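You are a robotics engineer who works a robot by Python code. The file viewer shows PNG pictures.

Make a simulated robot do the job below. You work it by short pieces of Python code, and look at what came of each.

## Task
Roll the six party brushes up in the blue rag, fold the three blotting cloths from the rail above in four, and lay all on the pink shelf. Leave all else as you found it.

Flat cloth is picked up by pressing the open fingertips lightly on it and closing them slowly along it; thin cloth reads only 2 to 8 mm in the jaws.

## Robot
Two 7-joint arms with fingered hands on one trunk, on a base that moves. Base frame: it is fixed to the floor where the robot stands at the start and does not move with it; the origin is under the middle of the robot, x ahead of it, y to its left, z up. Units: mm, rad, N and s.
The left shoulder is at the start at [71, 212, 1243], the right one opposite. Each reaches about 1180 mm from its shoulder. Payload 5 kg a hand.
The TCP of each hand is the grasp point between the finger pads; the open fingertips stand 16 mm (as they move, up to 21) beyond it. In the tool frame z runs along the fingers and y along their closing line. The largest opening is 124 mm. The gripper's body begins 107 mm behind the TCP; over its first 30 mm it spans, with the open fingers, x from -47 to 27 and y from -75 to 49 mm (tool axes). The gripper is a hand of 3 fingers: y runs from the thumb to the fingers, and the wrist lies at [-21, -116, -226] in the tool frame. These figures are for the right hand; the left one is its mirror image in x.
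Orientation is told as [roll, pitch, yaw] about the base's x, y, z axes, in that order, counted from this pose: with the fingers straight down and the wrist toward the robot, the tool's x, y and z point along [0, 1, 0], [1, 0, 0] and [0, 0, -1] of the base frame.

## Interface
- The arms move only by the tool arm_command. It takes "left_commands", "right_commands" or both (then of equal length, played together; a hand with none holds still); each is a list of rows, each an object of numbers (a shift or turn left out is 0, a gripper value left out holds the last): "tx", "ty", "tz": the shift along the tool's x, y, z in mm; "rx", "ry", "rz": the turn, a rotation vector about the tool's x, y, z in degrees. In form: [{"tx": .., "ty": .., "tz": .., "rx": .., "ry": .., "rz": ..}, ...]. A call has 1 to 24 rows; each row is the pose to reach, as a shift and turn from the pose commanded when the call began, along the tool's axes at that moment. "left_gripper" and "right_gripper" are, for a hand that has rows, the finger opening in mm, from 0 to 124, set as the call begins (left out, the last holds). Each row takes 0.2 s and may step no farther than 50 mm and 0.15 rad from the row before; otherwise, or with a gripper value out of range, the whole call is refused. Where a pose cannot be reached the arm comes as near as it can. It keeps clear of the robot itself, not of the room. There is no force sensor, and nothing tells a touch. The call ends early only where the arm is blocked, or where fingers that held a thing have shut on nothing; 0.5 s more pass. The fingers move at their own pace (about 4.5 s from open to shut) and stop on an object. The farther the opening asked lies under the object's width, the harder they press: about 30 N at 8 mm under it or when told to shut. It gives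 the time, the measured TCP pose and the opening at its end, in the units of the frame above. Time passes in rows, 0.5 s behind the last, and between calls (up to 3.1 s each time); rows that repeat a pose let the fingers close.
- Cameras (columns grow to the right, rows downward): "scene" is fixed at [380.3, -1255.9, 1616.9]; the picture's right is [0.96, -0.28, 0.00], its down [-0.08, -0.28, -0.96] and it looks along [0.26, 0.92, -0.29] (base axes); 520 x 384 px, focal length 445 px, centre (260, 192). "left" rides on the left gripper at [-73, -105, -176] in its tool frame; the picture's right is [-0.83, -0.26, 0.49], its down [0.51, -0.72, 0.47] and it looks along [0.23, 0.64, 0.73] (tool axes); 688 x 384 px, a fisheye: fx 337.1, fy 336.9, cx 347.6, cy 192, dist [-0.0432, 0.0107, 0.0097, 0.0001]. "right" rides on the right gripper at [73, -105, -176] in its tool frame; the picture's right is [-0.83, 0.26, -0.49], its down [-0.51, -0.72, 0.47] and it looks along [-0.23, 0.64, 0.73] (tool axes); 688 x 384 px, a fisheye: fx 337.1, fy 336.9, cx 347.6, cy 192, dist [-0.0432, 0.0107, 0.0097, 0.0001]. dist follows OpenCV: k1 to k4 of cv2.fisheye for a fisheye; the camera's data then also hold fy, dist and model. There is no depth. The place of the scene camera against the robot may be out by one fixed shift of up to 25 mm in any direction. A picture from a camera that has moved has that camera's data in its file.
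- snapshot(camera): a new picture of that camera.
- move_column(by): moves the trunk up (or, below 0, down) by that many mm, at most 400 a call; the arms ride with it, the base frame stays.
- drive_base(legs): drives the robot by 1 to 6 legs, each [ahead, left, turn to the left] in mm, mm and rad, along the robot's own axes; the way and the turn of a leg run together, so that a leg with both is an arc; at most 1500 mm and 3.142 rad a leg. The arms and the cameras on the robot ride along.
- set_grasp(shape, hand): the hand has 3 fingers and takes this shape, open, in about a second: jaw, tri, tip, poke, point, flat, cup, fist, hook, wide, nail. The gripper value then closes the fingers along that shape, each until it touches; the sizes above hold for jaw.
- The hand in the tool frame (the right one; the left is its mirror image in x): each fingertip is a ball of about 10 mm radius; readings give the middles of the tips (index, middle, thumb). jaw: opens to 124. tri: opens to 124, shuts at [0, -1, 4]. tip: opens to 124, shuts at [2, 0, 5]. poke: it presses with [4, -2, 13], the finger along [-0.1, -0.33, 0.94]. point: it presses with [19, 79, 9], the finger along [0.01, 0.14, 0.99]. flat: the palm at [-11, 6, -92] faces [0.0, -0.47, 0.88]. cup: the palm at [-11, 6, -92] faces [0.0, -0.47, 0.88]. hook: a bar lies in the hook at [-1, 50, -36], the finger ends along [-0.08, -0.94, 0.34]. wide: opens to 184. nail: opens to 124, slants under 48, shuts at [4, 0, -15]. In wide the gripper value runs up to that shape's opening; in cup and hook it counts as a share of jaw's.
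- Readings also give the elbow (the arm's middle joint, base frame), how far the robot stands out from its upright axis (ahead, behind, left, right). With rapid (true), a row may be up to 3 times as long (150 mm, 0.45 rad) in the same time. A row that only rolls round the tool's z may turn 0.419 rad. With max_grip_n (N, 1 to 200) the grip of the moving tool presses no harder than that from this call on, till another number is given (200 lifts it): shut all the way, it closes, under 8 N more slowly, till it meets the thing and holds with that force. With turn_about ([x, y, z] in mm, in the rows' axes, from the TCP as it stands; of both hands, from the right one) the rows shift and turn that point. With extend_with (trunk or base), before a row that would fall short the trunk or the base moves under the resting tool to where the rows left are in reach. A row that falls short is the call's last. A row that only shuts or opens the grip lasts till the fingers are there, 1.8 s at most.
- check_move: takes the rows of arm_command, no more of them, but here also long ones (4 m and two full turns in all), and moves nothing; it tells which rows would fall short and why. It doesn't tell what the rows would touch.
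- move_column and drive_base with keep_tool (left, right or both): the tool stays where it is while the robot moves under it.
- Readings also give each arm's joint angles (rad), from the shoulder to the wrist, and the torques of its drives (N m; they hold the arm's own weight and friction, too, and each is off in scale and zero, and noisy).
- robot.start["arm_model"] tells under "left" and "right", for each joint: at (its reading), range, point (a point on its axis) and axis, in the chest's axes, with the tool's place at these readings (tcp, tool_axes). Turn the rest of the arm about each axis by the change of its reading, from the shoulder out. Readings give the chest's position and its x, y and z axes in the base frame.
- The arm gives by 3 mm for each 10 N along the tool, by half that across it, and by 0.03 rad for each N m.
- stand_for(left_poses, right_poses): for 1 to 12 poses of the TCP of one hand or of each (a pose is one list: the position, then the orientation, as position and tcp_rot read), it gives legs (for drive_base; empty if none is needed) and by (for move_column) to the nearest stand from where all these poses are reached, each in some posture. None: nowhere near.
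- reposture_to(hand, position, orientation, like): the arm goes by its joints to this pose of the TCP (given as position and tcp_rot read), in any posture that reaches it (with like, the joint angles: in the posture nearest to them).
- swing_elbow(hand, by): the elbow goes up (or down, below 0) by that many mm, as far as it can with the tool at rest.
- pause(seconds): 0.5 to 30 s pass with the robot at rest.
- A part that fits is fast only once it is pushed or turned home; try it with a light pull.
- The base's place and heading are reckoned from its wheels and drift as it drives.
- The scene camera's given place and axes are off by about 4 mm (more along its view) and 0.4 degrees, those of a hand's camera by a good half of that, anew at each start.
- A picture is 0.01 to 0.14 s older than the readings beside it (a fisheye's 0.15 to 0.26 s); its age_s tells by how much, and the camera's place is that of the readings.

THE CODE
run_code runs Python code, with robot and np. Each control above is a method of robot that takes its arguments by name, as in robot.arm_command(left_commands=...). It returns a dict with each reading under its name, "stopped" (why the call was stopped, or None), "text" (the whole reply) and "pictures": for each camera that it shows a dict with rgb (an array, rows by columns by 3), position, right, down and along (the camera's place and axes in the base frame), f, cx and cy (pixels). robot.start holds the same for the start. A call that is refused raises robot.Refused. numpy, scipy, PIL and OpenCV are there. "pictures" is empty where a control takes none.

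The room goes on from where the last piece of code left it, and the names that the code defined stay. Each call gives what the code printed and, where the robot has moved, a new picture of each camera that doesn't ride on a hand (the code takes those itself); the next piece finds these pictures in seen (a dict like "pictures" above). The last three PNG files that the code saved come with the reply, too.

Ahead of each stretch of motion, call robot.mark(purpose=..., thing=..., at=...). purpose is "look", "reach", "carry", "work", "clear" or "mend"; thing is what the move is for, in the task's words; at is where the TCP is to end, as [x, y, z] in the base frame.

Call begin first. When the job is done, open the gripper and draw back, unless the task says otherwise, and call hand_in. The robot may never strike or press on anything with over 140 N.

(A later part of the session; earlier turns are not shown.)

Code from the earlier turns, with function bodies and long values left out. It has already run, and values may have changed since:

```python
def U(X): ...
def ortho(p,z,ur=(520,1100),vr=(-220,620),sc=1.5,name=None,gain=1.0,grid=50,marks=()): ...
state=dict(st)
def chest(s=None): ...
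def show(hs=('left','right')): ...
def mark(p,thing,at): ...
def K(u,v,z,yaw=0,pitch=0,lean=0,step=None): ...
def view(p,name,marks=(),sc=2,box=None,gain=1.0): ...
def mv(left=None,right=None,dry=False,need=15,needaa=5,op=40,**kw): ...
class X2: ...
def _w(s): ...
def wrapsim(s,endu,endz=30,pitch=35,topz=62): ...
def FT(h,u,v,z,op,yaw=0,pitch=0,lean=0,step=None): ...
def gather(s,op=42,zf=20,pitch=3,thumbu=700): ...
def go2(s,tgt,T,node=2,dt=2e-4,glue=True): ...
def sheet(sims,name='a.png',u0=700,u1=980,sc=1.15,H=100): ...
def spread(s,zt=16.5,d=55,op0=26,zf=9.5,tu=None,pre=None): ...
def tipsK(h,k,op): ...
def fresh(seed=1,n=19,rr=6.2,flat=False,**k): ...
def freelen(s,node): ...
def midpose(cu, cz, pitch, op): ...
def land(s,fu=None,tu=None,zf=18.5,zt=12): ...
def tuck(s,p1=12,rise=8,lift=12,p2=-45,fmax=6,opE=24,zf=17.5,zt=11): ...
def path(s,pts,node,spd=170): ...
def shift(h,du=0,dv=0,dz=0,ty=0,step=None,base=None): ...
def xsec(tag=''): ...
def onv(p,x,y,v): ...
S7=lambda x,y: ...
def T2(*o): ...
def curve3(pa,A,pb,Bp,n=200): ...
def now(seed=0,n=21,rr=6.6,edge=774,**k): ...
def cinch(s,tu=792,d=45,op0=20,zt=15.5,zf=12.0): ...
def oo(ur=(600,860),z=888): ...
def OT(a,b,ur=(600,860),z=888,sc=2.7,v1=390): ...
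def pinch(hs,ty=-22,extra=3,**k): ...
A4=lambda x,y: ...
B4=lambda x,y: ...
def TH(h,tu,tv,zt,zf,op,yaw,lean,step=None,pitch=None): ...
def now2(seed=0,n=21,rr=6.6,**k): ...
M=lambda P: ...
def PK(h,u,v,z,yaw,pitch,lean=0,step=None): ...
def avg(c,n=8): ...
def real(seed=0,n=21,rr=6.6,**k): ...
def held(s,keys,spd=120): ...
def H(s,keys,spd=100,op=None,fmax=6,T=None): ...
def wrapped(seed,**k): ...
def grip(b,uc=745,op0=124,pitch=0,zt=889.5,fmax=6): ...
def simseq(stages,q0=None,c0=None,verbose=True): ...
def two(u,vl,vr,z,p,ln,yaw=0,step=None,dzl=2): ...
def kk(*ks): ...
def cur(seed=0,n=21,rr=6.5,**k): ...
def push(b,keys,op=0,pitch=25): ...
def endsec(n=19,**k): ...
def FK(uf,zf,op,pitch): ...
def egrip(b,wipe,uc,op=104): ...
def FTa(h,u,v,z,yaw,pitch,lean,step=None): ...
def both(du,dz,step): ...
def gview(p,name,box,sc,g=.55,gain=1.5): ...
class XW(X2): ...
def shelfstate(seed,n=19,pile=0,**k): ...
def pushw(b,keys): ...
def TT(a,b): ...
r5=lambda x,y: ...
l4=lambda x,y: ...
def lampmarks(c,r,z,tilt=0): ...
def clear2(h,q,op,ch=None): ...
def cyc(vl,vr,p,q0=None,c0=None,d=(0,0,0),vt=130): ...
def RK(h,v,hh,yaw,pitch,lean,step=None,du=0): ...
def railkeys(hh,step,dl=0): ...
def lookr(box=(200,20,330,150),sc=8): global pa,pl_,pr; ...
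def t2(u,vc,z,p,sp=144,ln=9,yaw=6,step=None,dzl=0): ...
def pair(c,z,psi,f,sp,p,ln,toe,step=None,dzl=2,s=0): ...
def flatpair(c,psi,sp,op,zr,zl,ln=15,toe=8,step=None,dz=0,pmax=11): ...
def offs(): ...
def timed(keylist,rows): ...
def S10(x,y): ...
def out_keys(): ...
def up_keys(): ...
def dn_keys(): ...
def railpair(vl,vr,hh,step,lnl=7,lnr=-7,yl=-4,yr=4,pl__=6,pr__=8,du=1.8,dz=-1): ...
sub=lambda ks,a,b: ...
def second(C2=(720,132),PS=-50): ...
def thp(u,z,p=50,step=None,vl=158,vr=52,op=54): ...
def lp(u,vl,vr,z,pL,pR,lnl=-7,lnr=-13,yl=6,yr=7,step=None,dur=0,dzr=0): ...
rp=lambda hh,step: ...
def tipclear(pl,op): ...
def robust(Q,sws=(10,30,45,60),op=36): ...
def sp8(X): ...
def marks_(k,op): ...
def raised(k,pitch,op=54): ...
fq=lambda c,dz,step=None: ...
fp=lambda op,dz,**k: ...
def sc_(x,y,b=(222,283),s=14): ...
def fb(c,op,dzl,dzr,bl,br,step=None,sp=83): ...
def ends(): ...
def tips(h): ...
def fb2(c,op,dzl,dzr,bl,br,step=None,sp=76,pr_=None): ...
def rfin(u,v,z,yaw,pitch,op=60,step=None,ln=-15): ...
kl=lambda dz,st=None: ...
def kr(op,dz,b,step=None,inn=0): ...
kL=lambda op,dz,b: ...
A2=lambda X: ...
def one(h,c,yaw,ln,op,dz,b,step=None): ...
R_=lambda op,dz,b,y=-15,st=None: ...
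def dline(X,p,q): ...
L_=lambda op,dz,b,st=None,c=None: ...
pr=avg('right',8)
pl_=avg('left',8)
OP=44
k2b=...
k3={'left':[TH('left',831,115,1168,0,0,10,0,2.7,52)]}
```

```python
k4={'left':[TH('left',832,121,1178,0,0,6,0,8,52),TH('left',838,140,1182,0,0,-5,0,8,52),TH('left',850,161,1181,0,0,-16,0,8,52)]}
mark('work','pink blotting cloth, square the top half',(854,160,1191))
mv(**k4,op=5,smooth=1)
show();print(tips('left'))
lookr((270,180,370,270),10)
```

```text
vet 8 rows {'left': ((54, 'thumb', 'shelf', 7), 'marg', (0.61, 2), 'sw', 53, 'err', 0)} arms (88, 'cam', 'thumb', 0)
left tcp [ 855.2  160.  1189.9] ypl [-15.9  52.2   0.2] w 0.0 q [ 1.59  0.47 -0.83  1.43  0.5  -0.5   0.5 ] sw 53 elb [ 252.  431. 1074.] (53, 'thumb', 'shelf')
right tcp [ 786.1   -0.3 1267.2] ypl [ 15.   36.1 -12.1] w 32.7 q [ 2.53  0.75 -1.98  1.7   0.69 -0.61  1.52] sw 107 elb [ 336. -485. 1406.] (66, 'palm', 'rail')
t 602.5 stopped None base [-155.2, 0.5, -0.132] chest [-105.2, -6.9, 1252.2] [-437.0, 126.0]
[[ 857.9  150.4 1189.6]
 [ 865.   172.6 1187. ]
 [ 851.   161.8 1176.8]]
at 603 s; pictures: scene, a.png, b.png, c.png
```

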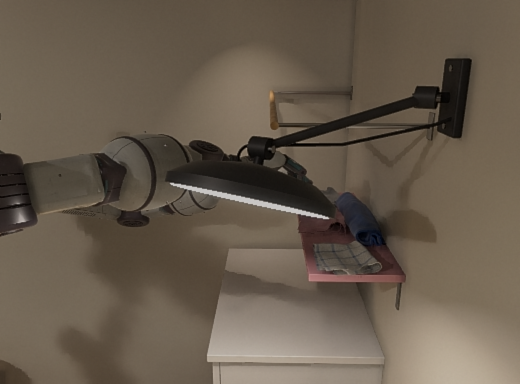

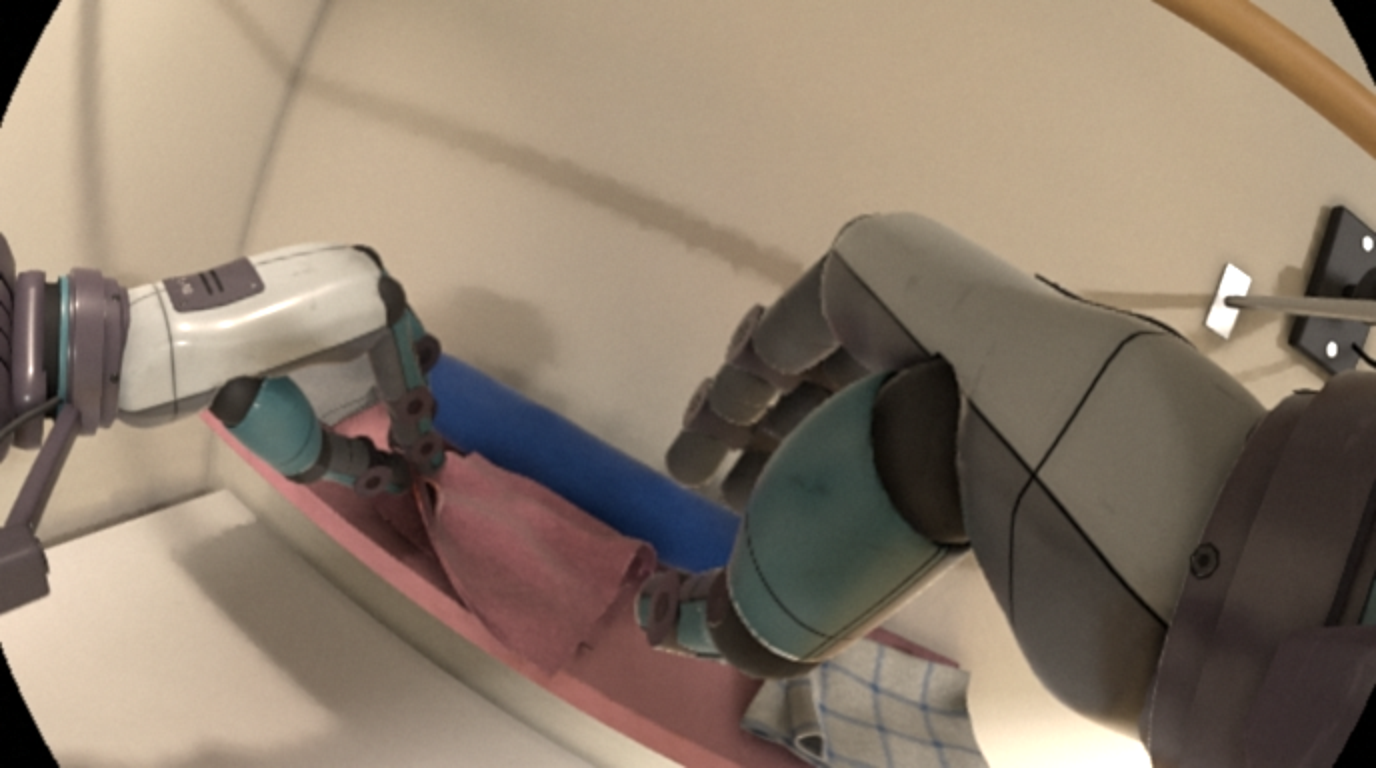

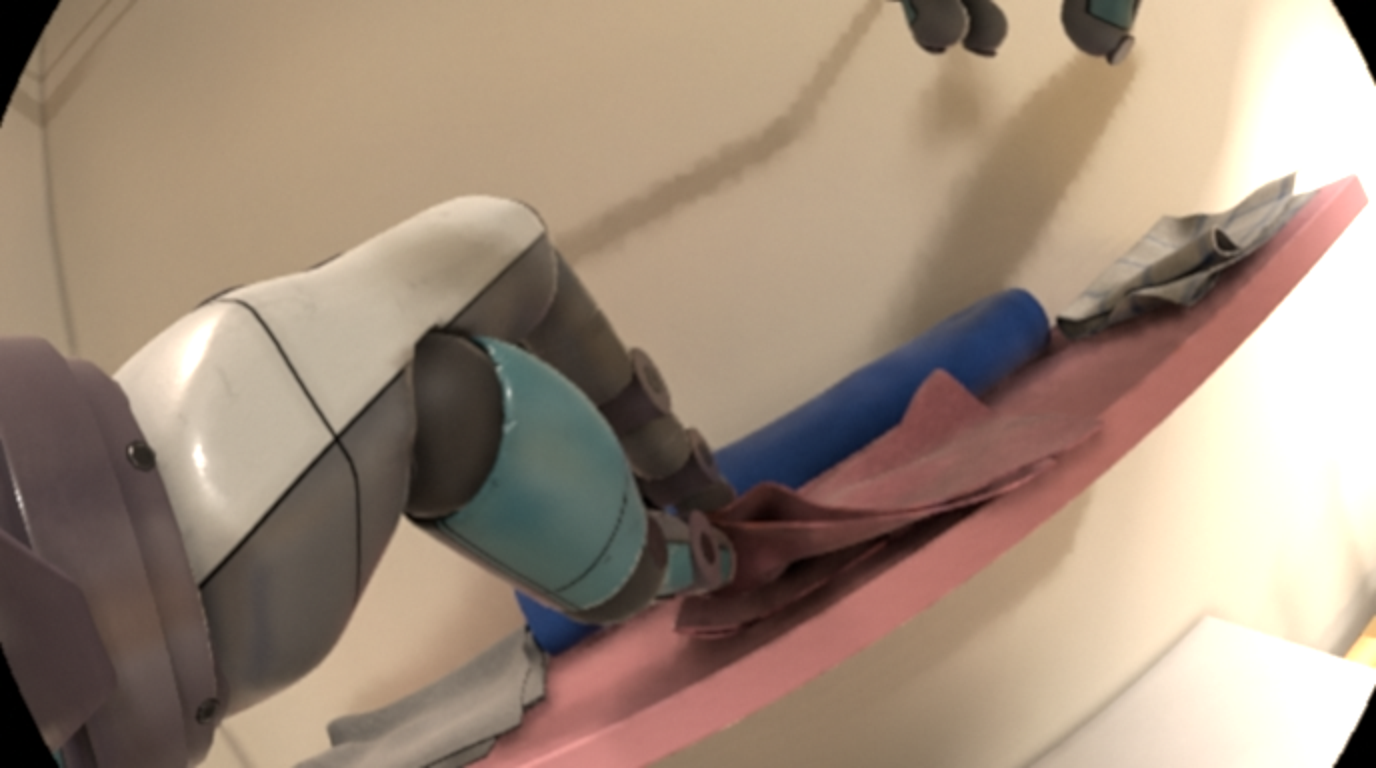

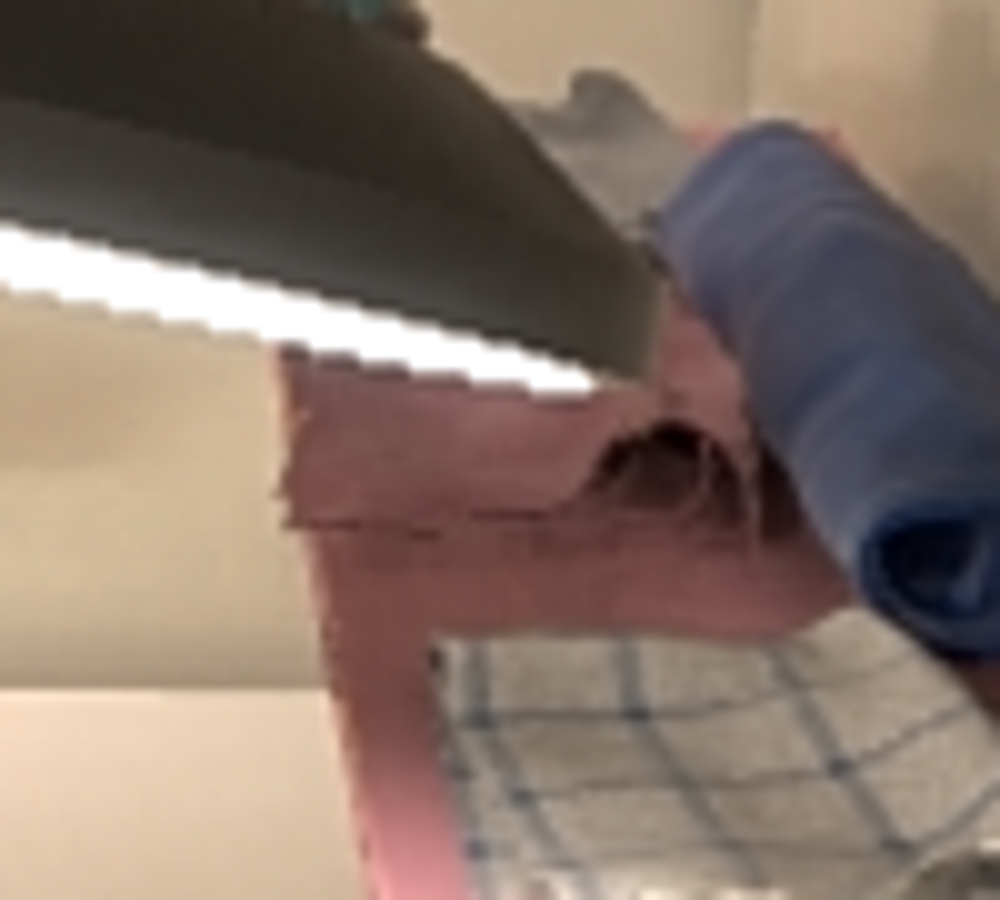

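```python
view(pl_,'b.png',sc=5,box=(320,170,570,340),gain=1.7)
view(pr,'a.png',sc=6,box=(160,200,350,360),gain=1.7)
ortho(pr,1149,ur=(770,1040),vr=(-80,260),sc=3.5,name='c.png',gain=1.7,grid=25);
```

```text
at 603 s; pictures: b.png, a.png, c.png
```

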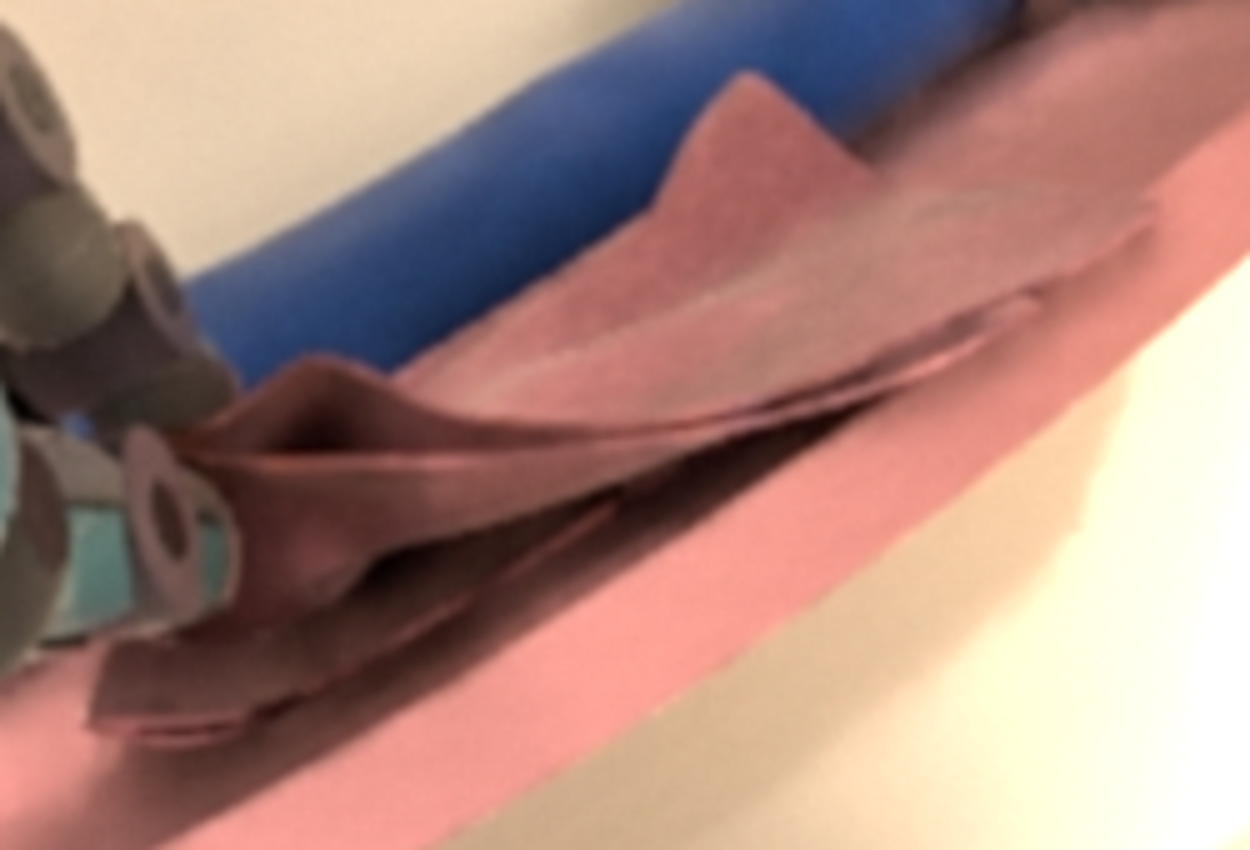

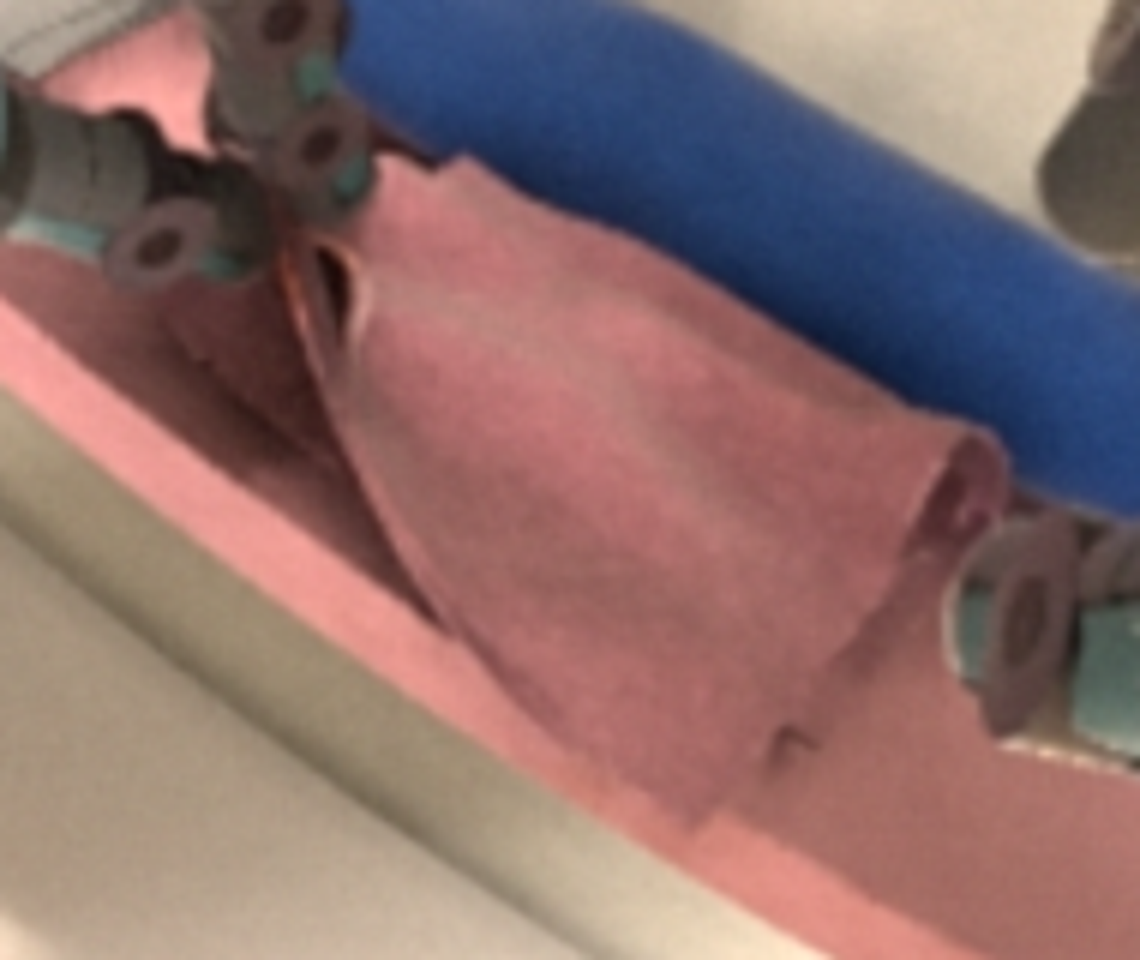

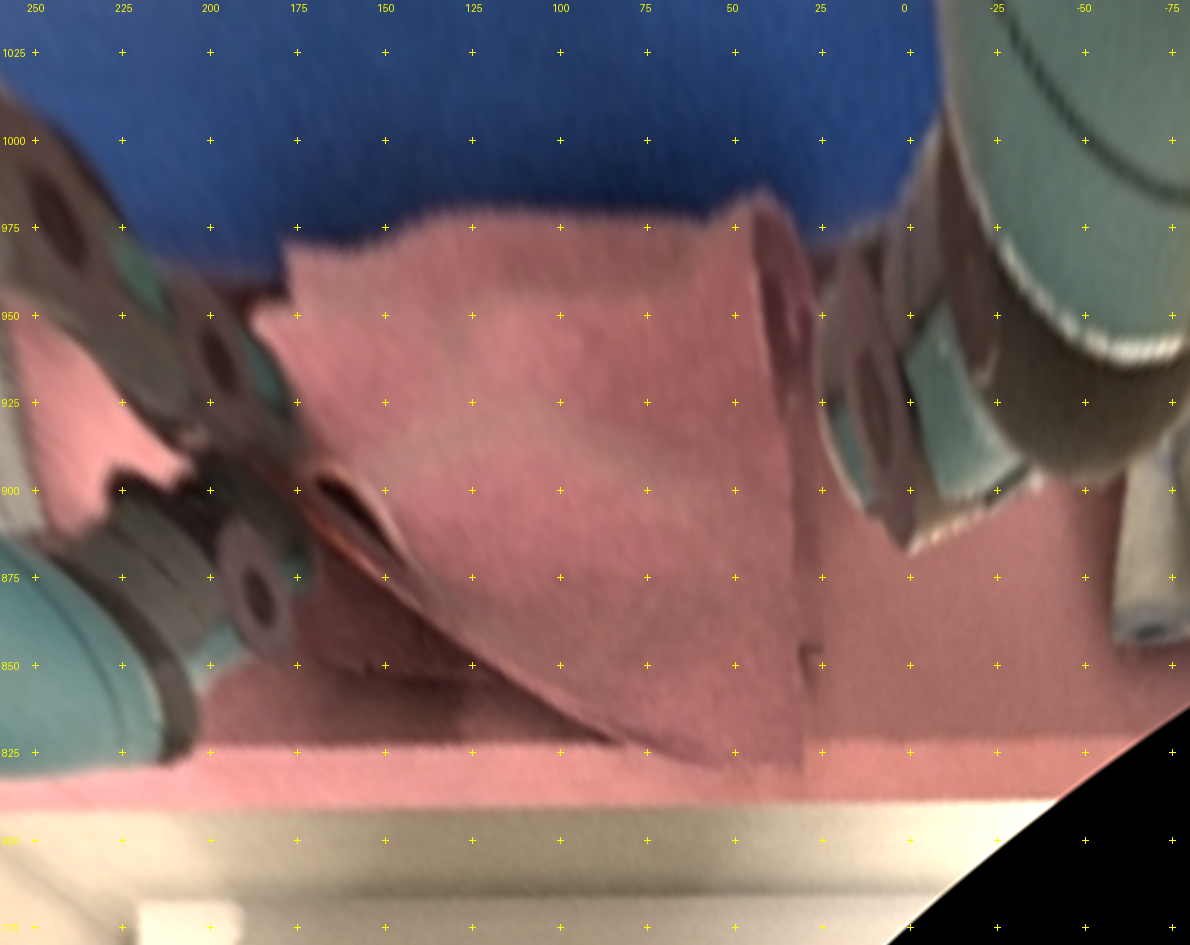

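```python
k5={'left':[TH('left',857,154,1176,0,0,-9,0,5,52)]}
mark('work','pink blotting cloth, square the top half',(861,153,1186))
mv(**k5,op=5,smooth=.6)
show();print(tips('left'))
lookr((270,180,370,270),10)
ortho(pr,1149,ur=(770,1040),vr=(-80,260),sc=3.5,name='a.png',gain=1.7,grid=25);
```

```text
vet 3 rows {'left': ((47, 'thumb', 'shelf', 2), 'marg', (0.78, 2), 'sw', 46, 'err', 0)} arms (139, 'cam', 'thumb', 2)
left tcp [ 862.2  153.8 1185.1] ypl [-9.3 52.  -0.3] w 0.0 q [ 1.53  0.38 -0.74  1.45  0.26 -0.62  0.6 ] sw 46 elb [ 262.  394. 1045.] (46, 'thumb', 'shelf')
right tcp [ 786.    -0.1 1267.6] ypl [ 15.1  36.1 -12.1] w 32.7 q [ 2.53  0.75 -1.98  1.7   0.69 -0.61  1.52] sw 107 elb [ 336. -485. 1406.] (64, 'palm', 'rail')
t 603.7 stopped None base [-155.2, 0.6, -0.132] chest [-105.3, -6.8, 1252.2] [-437.0, 126.0]
[[ 866.1  144.6 1184.8]
 [ 870.4  167.5 1182.2]
 [ 857.8  155.1 1172. ]]
at 604 s; pictures: scene, b.png, c.png, a.png
```

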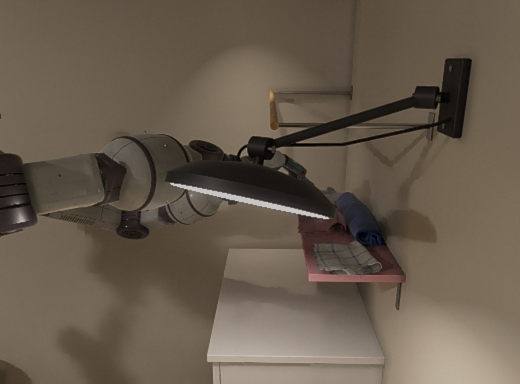

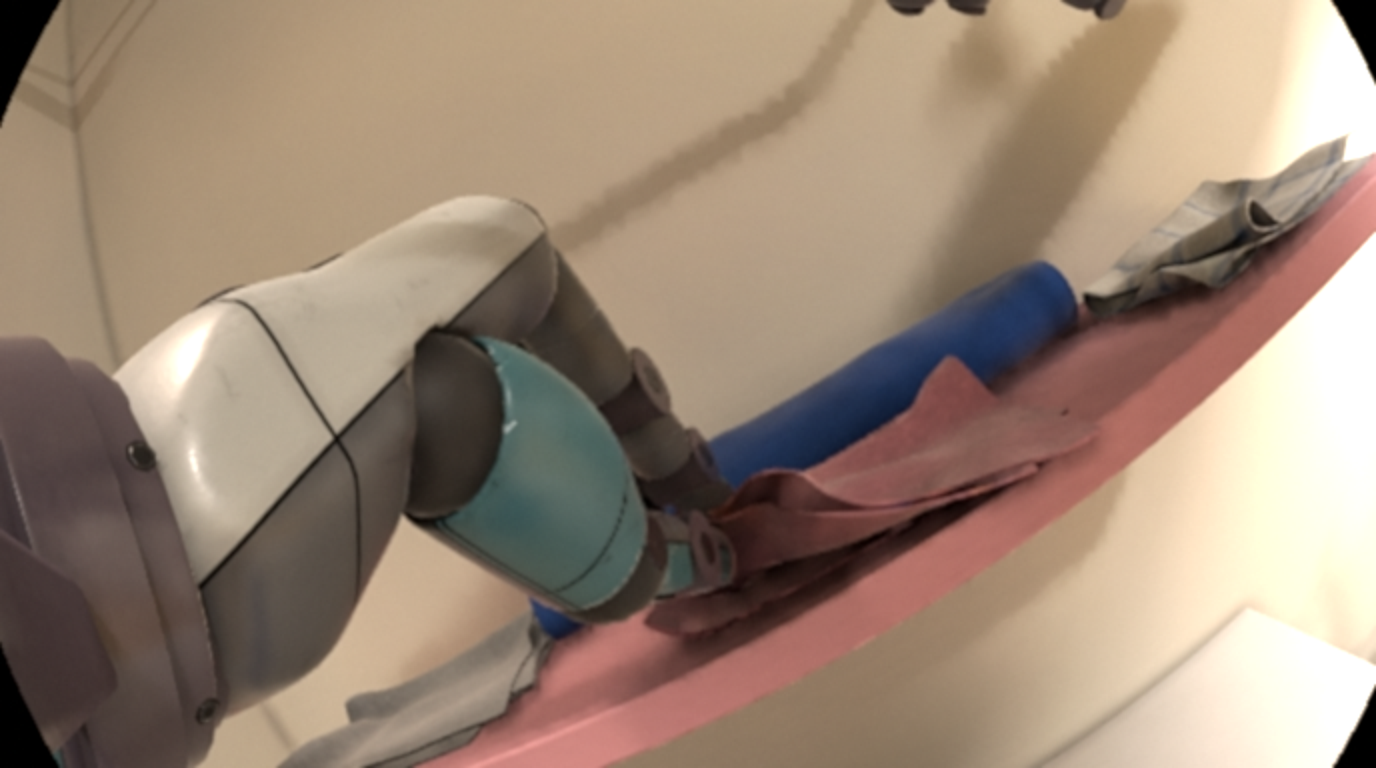

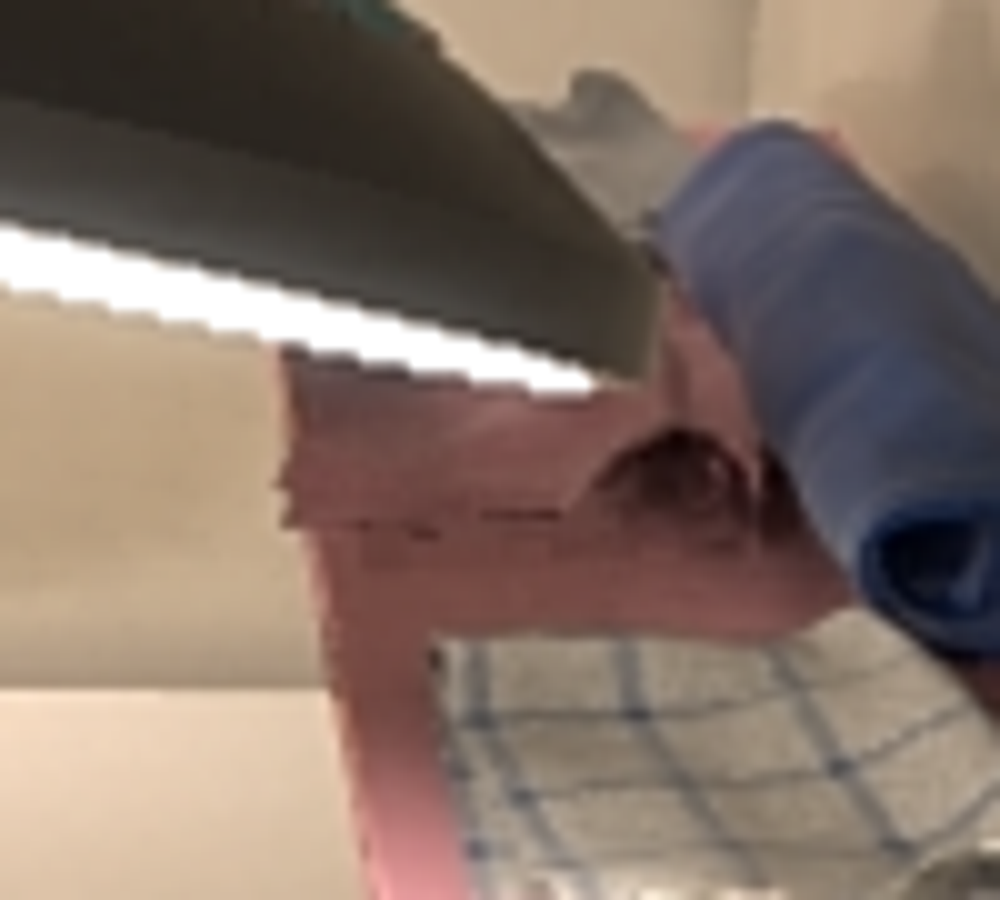

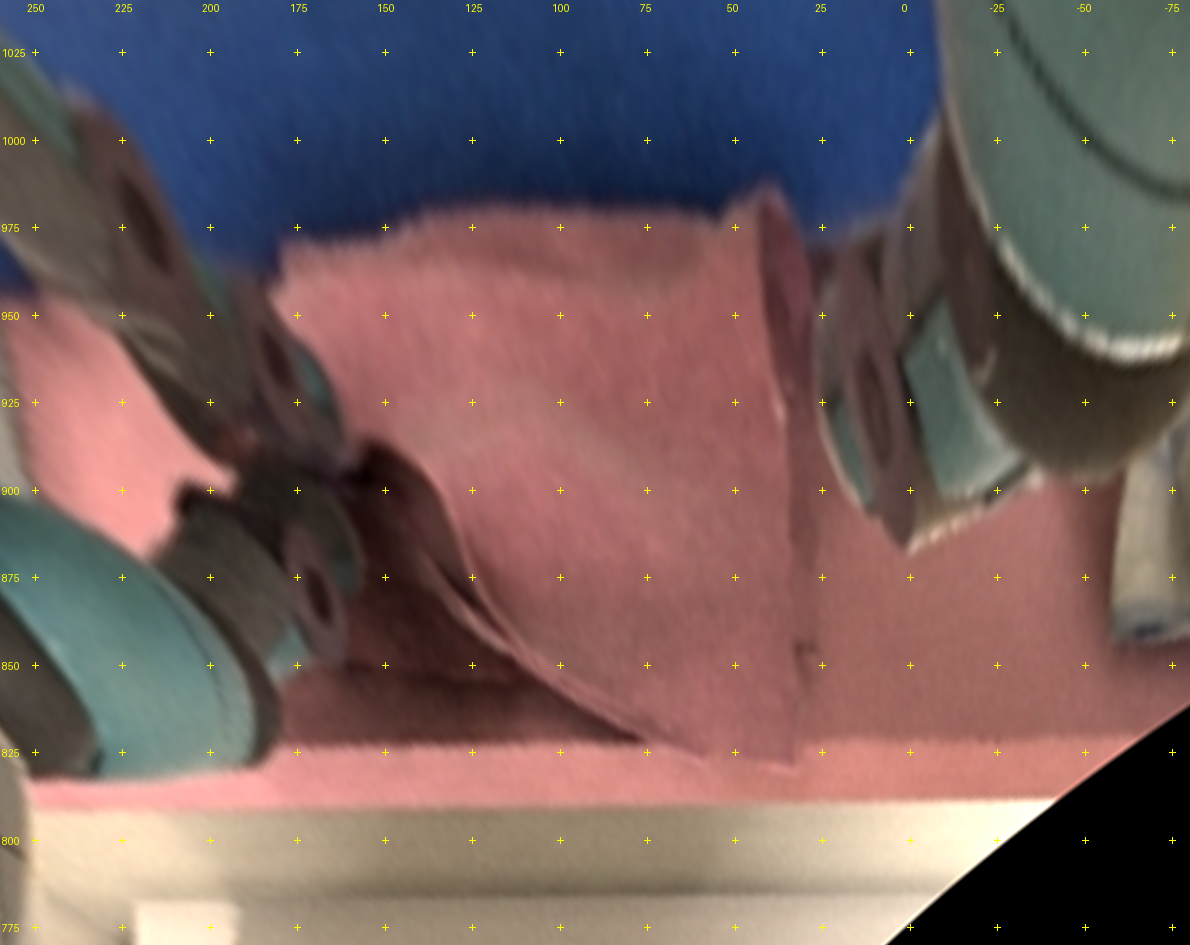

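```python
k6={'left':[TH('left',853,158,1175,0,24,-9,0,3,52),TH('left',810,168,1174,0,36,-9,0,12,52),K(765,190,1255,-10,40,10,28)]}
mark('clear','pink blotting cloth',(765,190,1255))
mv(**k6,op=36,lg=36,smooth=1)
show();print(tips('left'))
lookr((280,170,410,290),8)
```

```text
vet 11 rows {'left': ((15, 'elbow', 'leftwall', 10), 'marg', (0.78, 2), 'sw', 52, 'err', 0)} arms (133, 'cam', 'thumb', 2)
left tcp [ 766.   189.4 1253.6] ypl [-10.2  39.9   9.7] w 35.8 q [ 1.66  0.59 -0.75  1.63  0.82 -0.86  0.48] sw 53 elb [ 228.  482. 1114.] (16, 'elbow', 'leftwall')
right tcp [ 786.3   -0.7 1267.1] ypl [ 15.   36.1 -12.1] w 32.7 q [ 2.53  0.75 -1.98  1.7   0.69 -0.61  1.52] sw 107 elb [ 336. -485. 1406.] (66, 'palm', 'rail')
t 606.4 stopped None base [-155.2, 0.5, -0.132] chest [-105.2, -7.3, 1252.1] [-437.0, 126.0]
[[ 787.8  176.7 1269.1]
 [ 794.5  198.6 1265.6]
 [ 745.5  192.5 1233.2]]
at 606 s; pictures: scene, a.png, b.png, c.png
```

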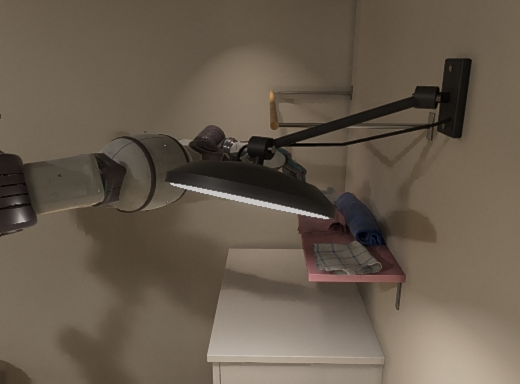

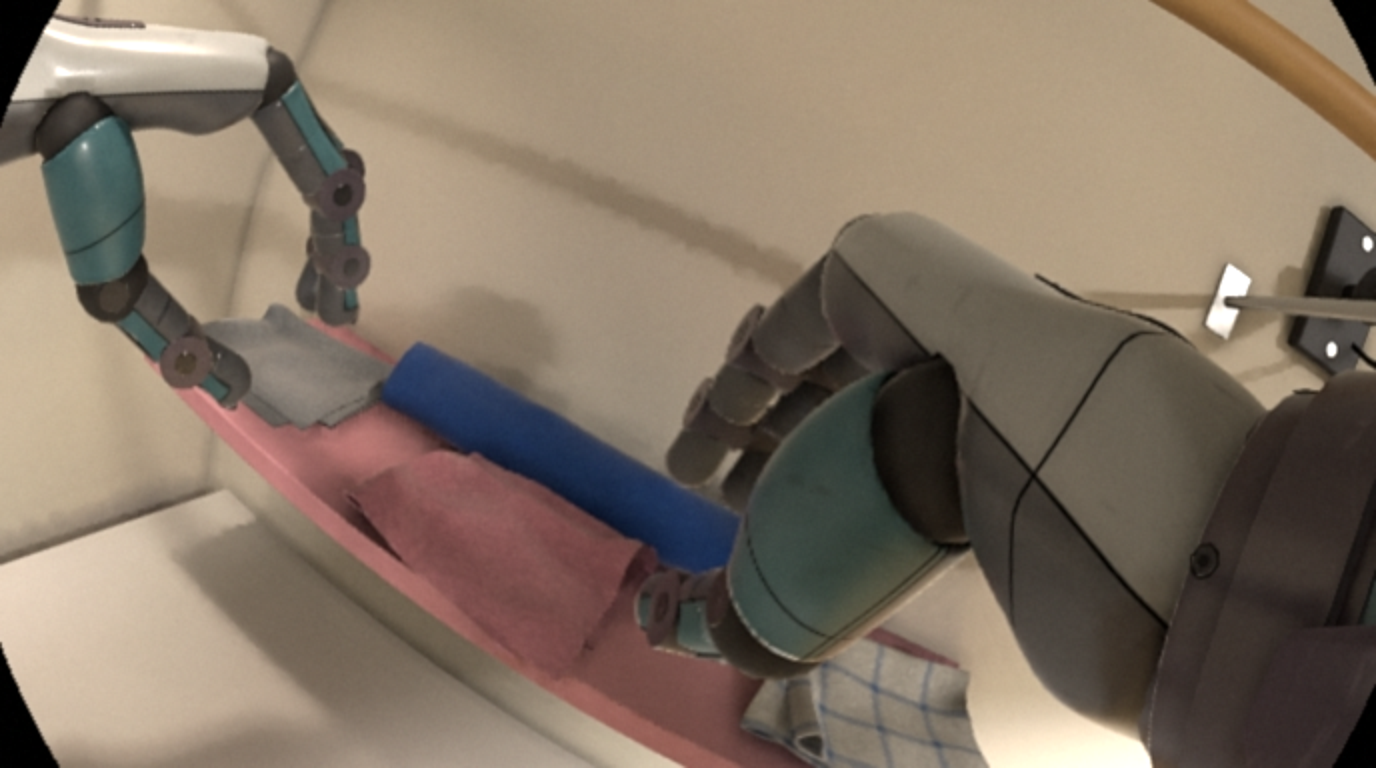

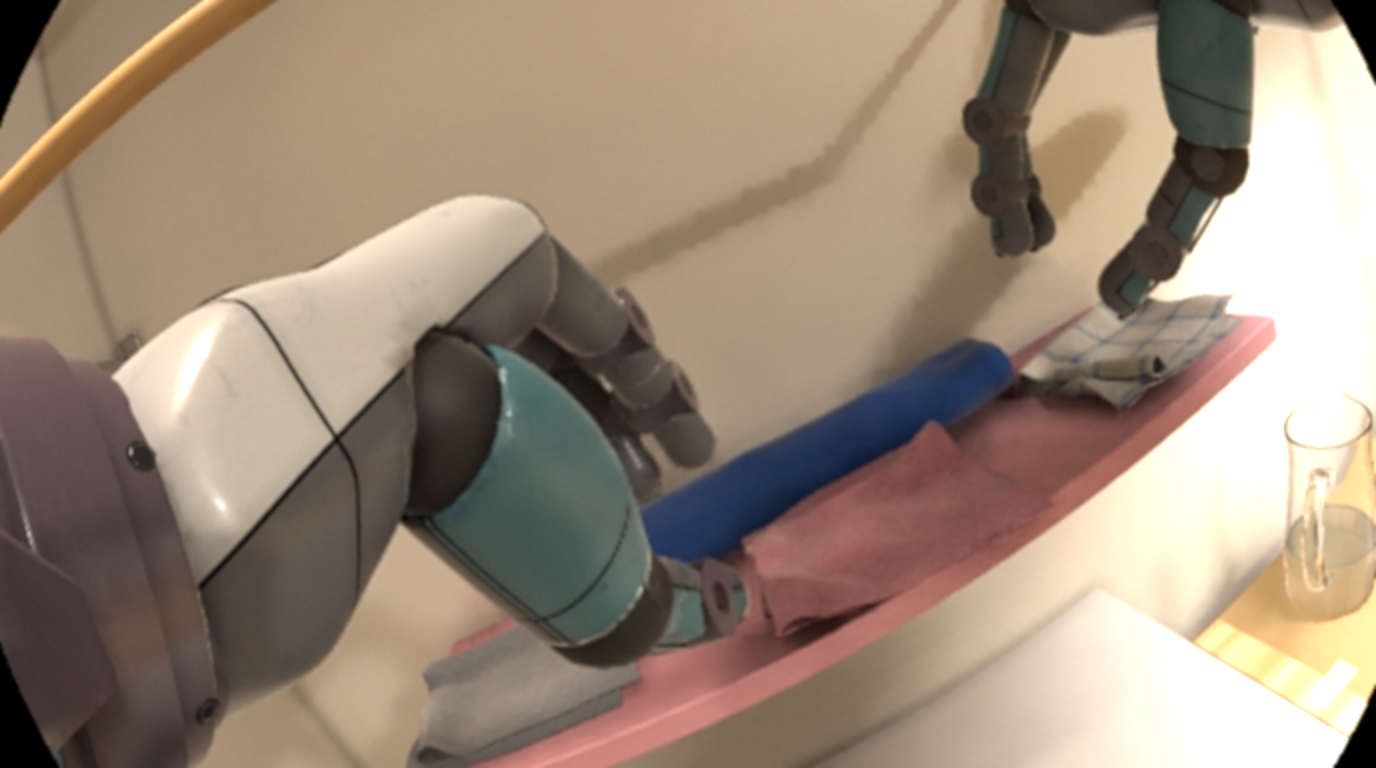

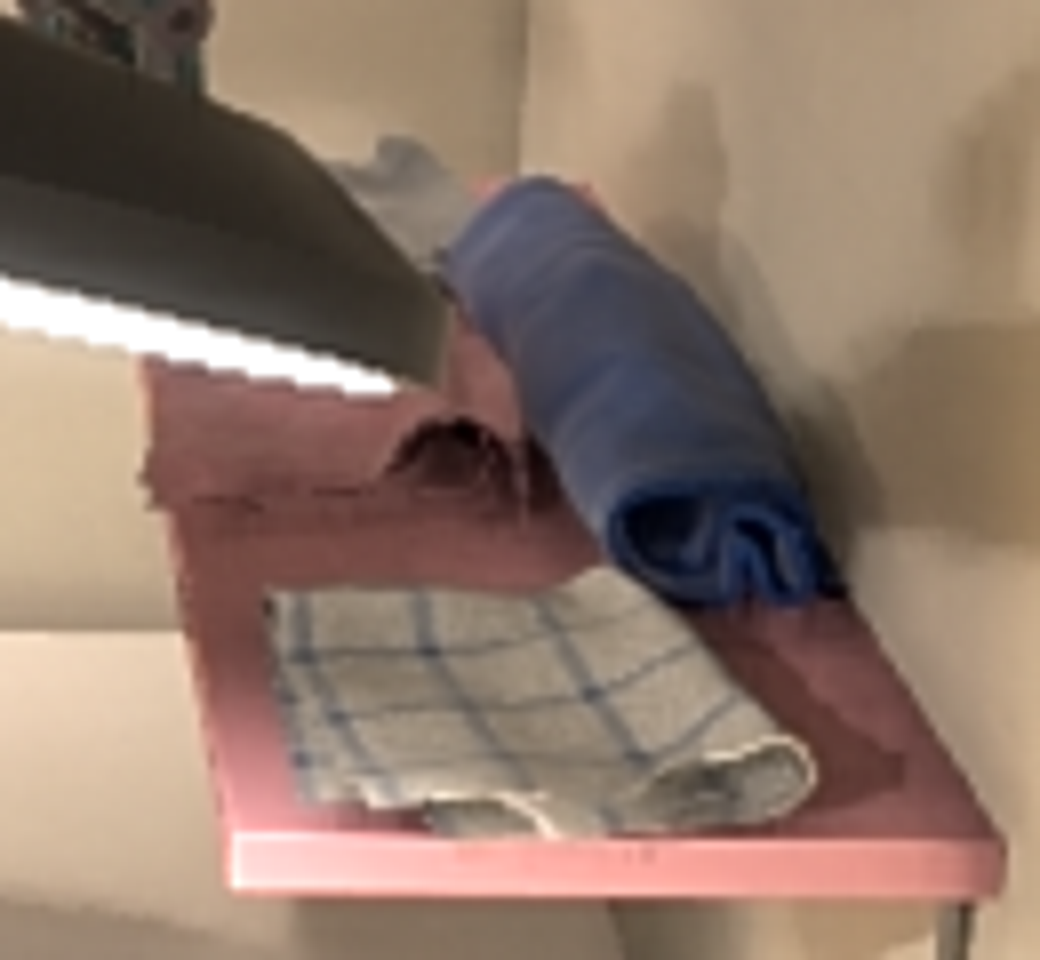

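```python
ortho(pr,1150,ur=(790,1050),vr=(-230,440),sc=2.2,name='a.png',gain=1.5,grid=50);
ortho(pl_,1150,ur=(790,1050),vr=(-230,440),sc=2.2,name='b.png',gain=1.5,grid=50);
view(pl_,'c.png',sc=9,box=(500,130,640,220),gain=1.4)
```

```text
at 606 s; pictures: a.png, b.png, c.png
```

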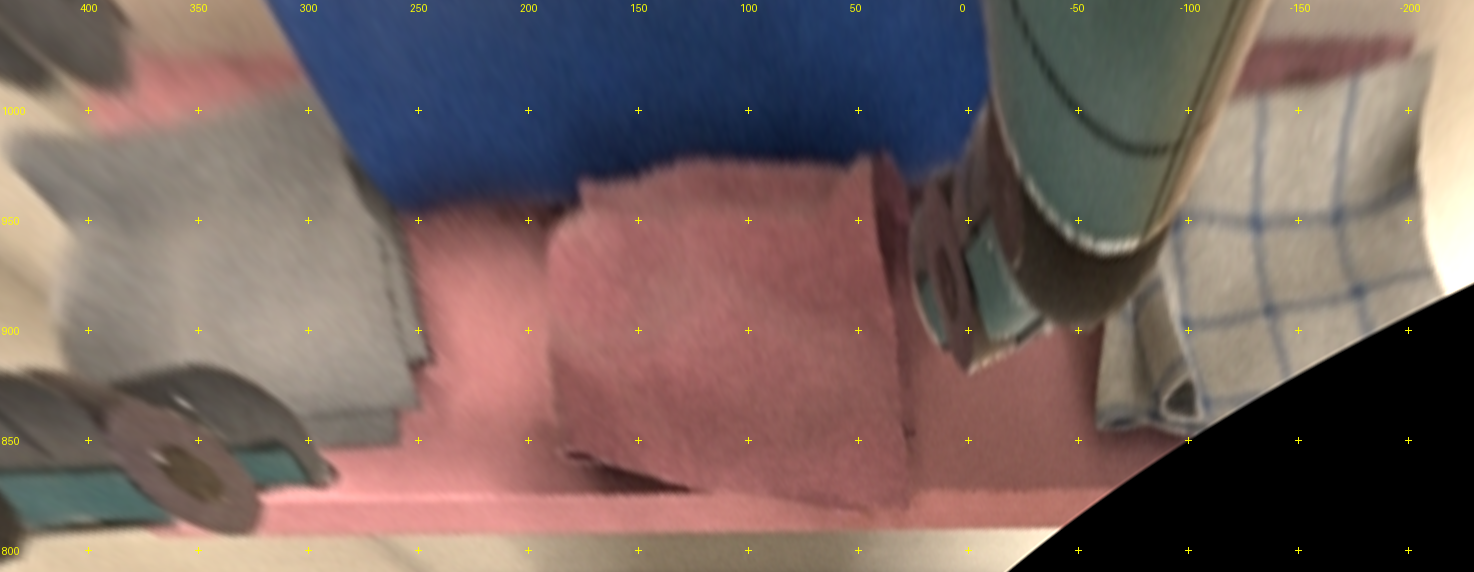

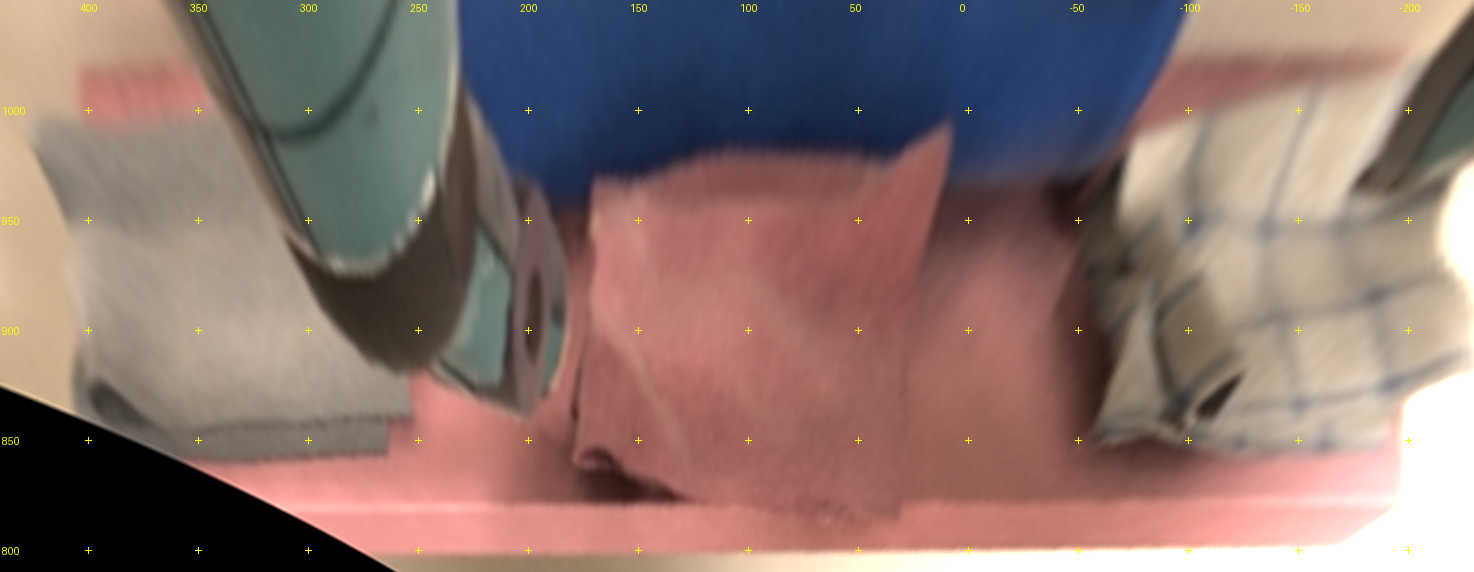

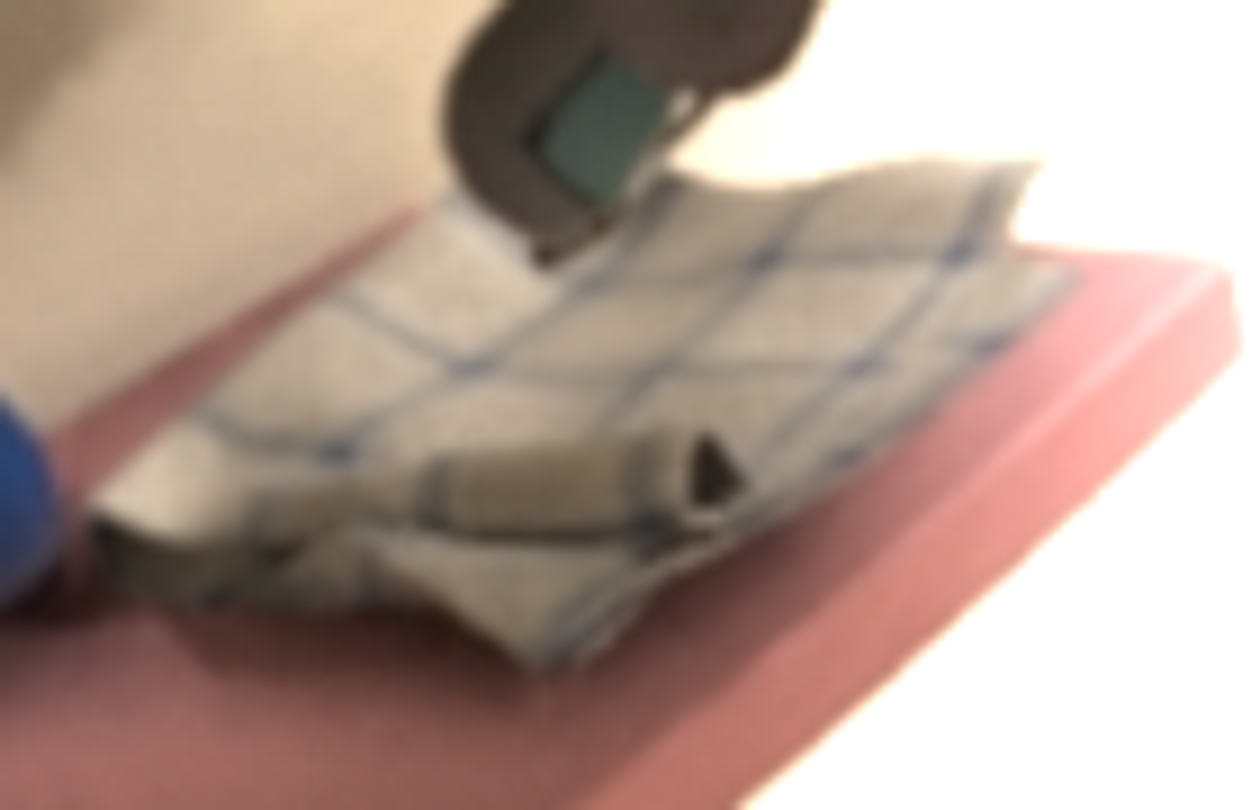

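```python
z1={'left':[K(735,160,1248,2,43,12,25),K(660,135,1232,6,50,12,32)],'right':[K(750,5,1258,13,40,-13,25),K(660,10,1232,10,48,-14,32)]}
pl,Q=mv(**z1,op=90,dry=True)
for q in Q['left']: print(clear2('left',q,90,chest()),end=' ')
```

```text
vet 7 rows {'left': ((17, 'elbow', 'leftwall', 0), 'marg', (0.44, 4), 'sw', 50, 'err', 0), 'right': ((49, 'fore', 'lamp', 0), 'marg', (0.38, 4), 'sw', 101, 'err', 0)} arms (22, 'cam', 'cam', 6)
 check: every row is in reach
left fingertips at the last pose, as now bent (base frame): [[690.0, -79.0, 1251.0], [698.0, -57.0, 1248.0], [655.0, -63.0, 1207.0]]
right fingertips at the last pose, as now bent (base frame): [[654.0, -179.0, 1248.0], [655.0, -203.0, 1246.0], [619.0, -183.0, 1209.0]]
(17, 'elbow', 'leftwall') (24, 'elbow', 'leftwall') (31, 'elbow', 'leftwall') (32, 'elbow', 'leftwall') (31, 'elbow', 'leftwall') (31, 'elbow', 'leftwall') (32, 'elbow', 'leftwall')
at 606 s; pictures: scene
```

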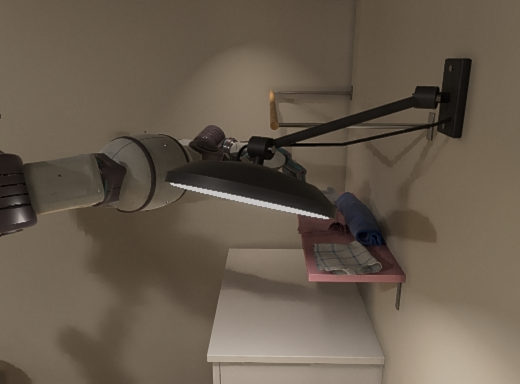

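```python
z1={'left':[K(735,152,1248,2,43,12,25),K(660,118,1232,5,50,12,32)],'right':[K(745,-8,1256,13,40,-13,25),K(660,-25,1232,10,48,-14,32)]}
mark('clear','hands away from the shelf',(660,118,1232))
mv(**z1,op=90,lg=80,rg=80)
show()
lookr((280,170,410,290),8)
```

```text
vet 7 rows {'left': ((17, 'elbow', 'leftwall', 0), 'marg', (0.44, 4), 'sw', 50, 'err', 0), 'right': ((48, 'fore', 'lamp', 0), 'marg', (0.36, 4), 'sw', 100, 'err', 0)} arms (43, 'cam', 'cam', 6)
left tcp [ 661.4  117.7 1231.2] ypl [ 5.3 49.8 12.3] w 77.5 q [ 1.44  0.54 -0.73  2.06  0.14 -1.13  0.95] sw 50 elb [ 204.  456. 1025.] (39, 'elbow', 'leftwall')
right tcp [ 660.8  -25.5 1231.5] ypl [  9.9  48.  -13.9] w 78.4 q [ 2.39  0.95 -1.87  2.15  0.16 -0.96  1.83] sw 100 elb [ 303. -559. 1337.] (153, 'knuckle', 'rail')
t 608.3 stopped None base [-155.1, 0.6, -0.132] chest [-105.0, -7.0, 1252.0] [-437.0, 126.0]
at 608 s; pictures: scene, a.png, b.png, c.png
```

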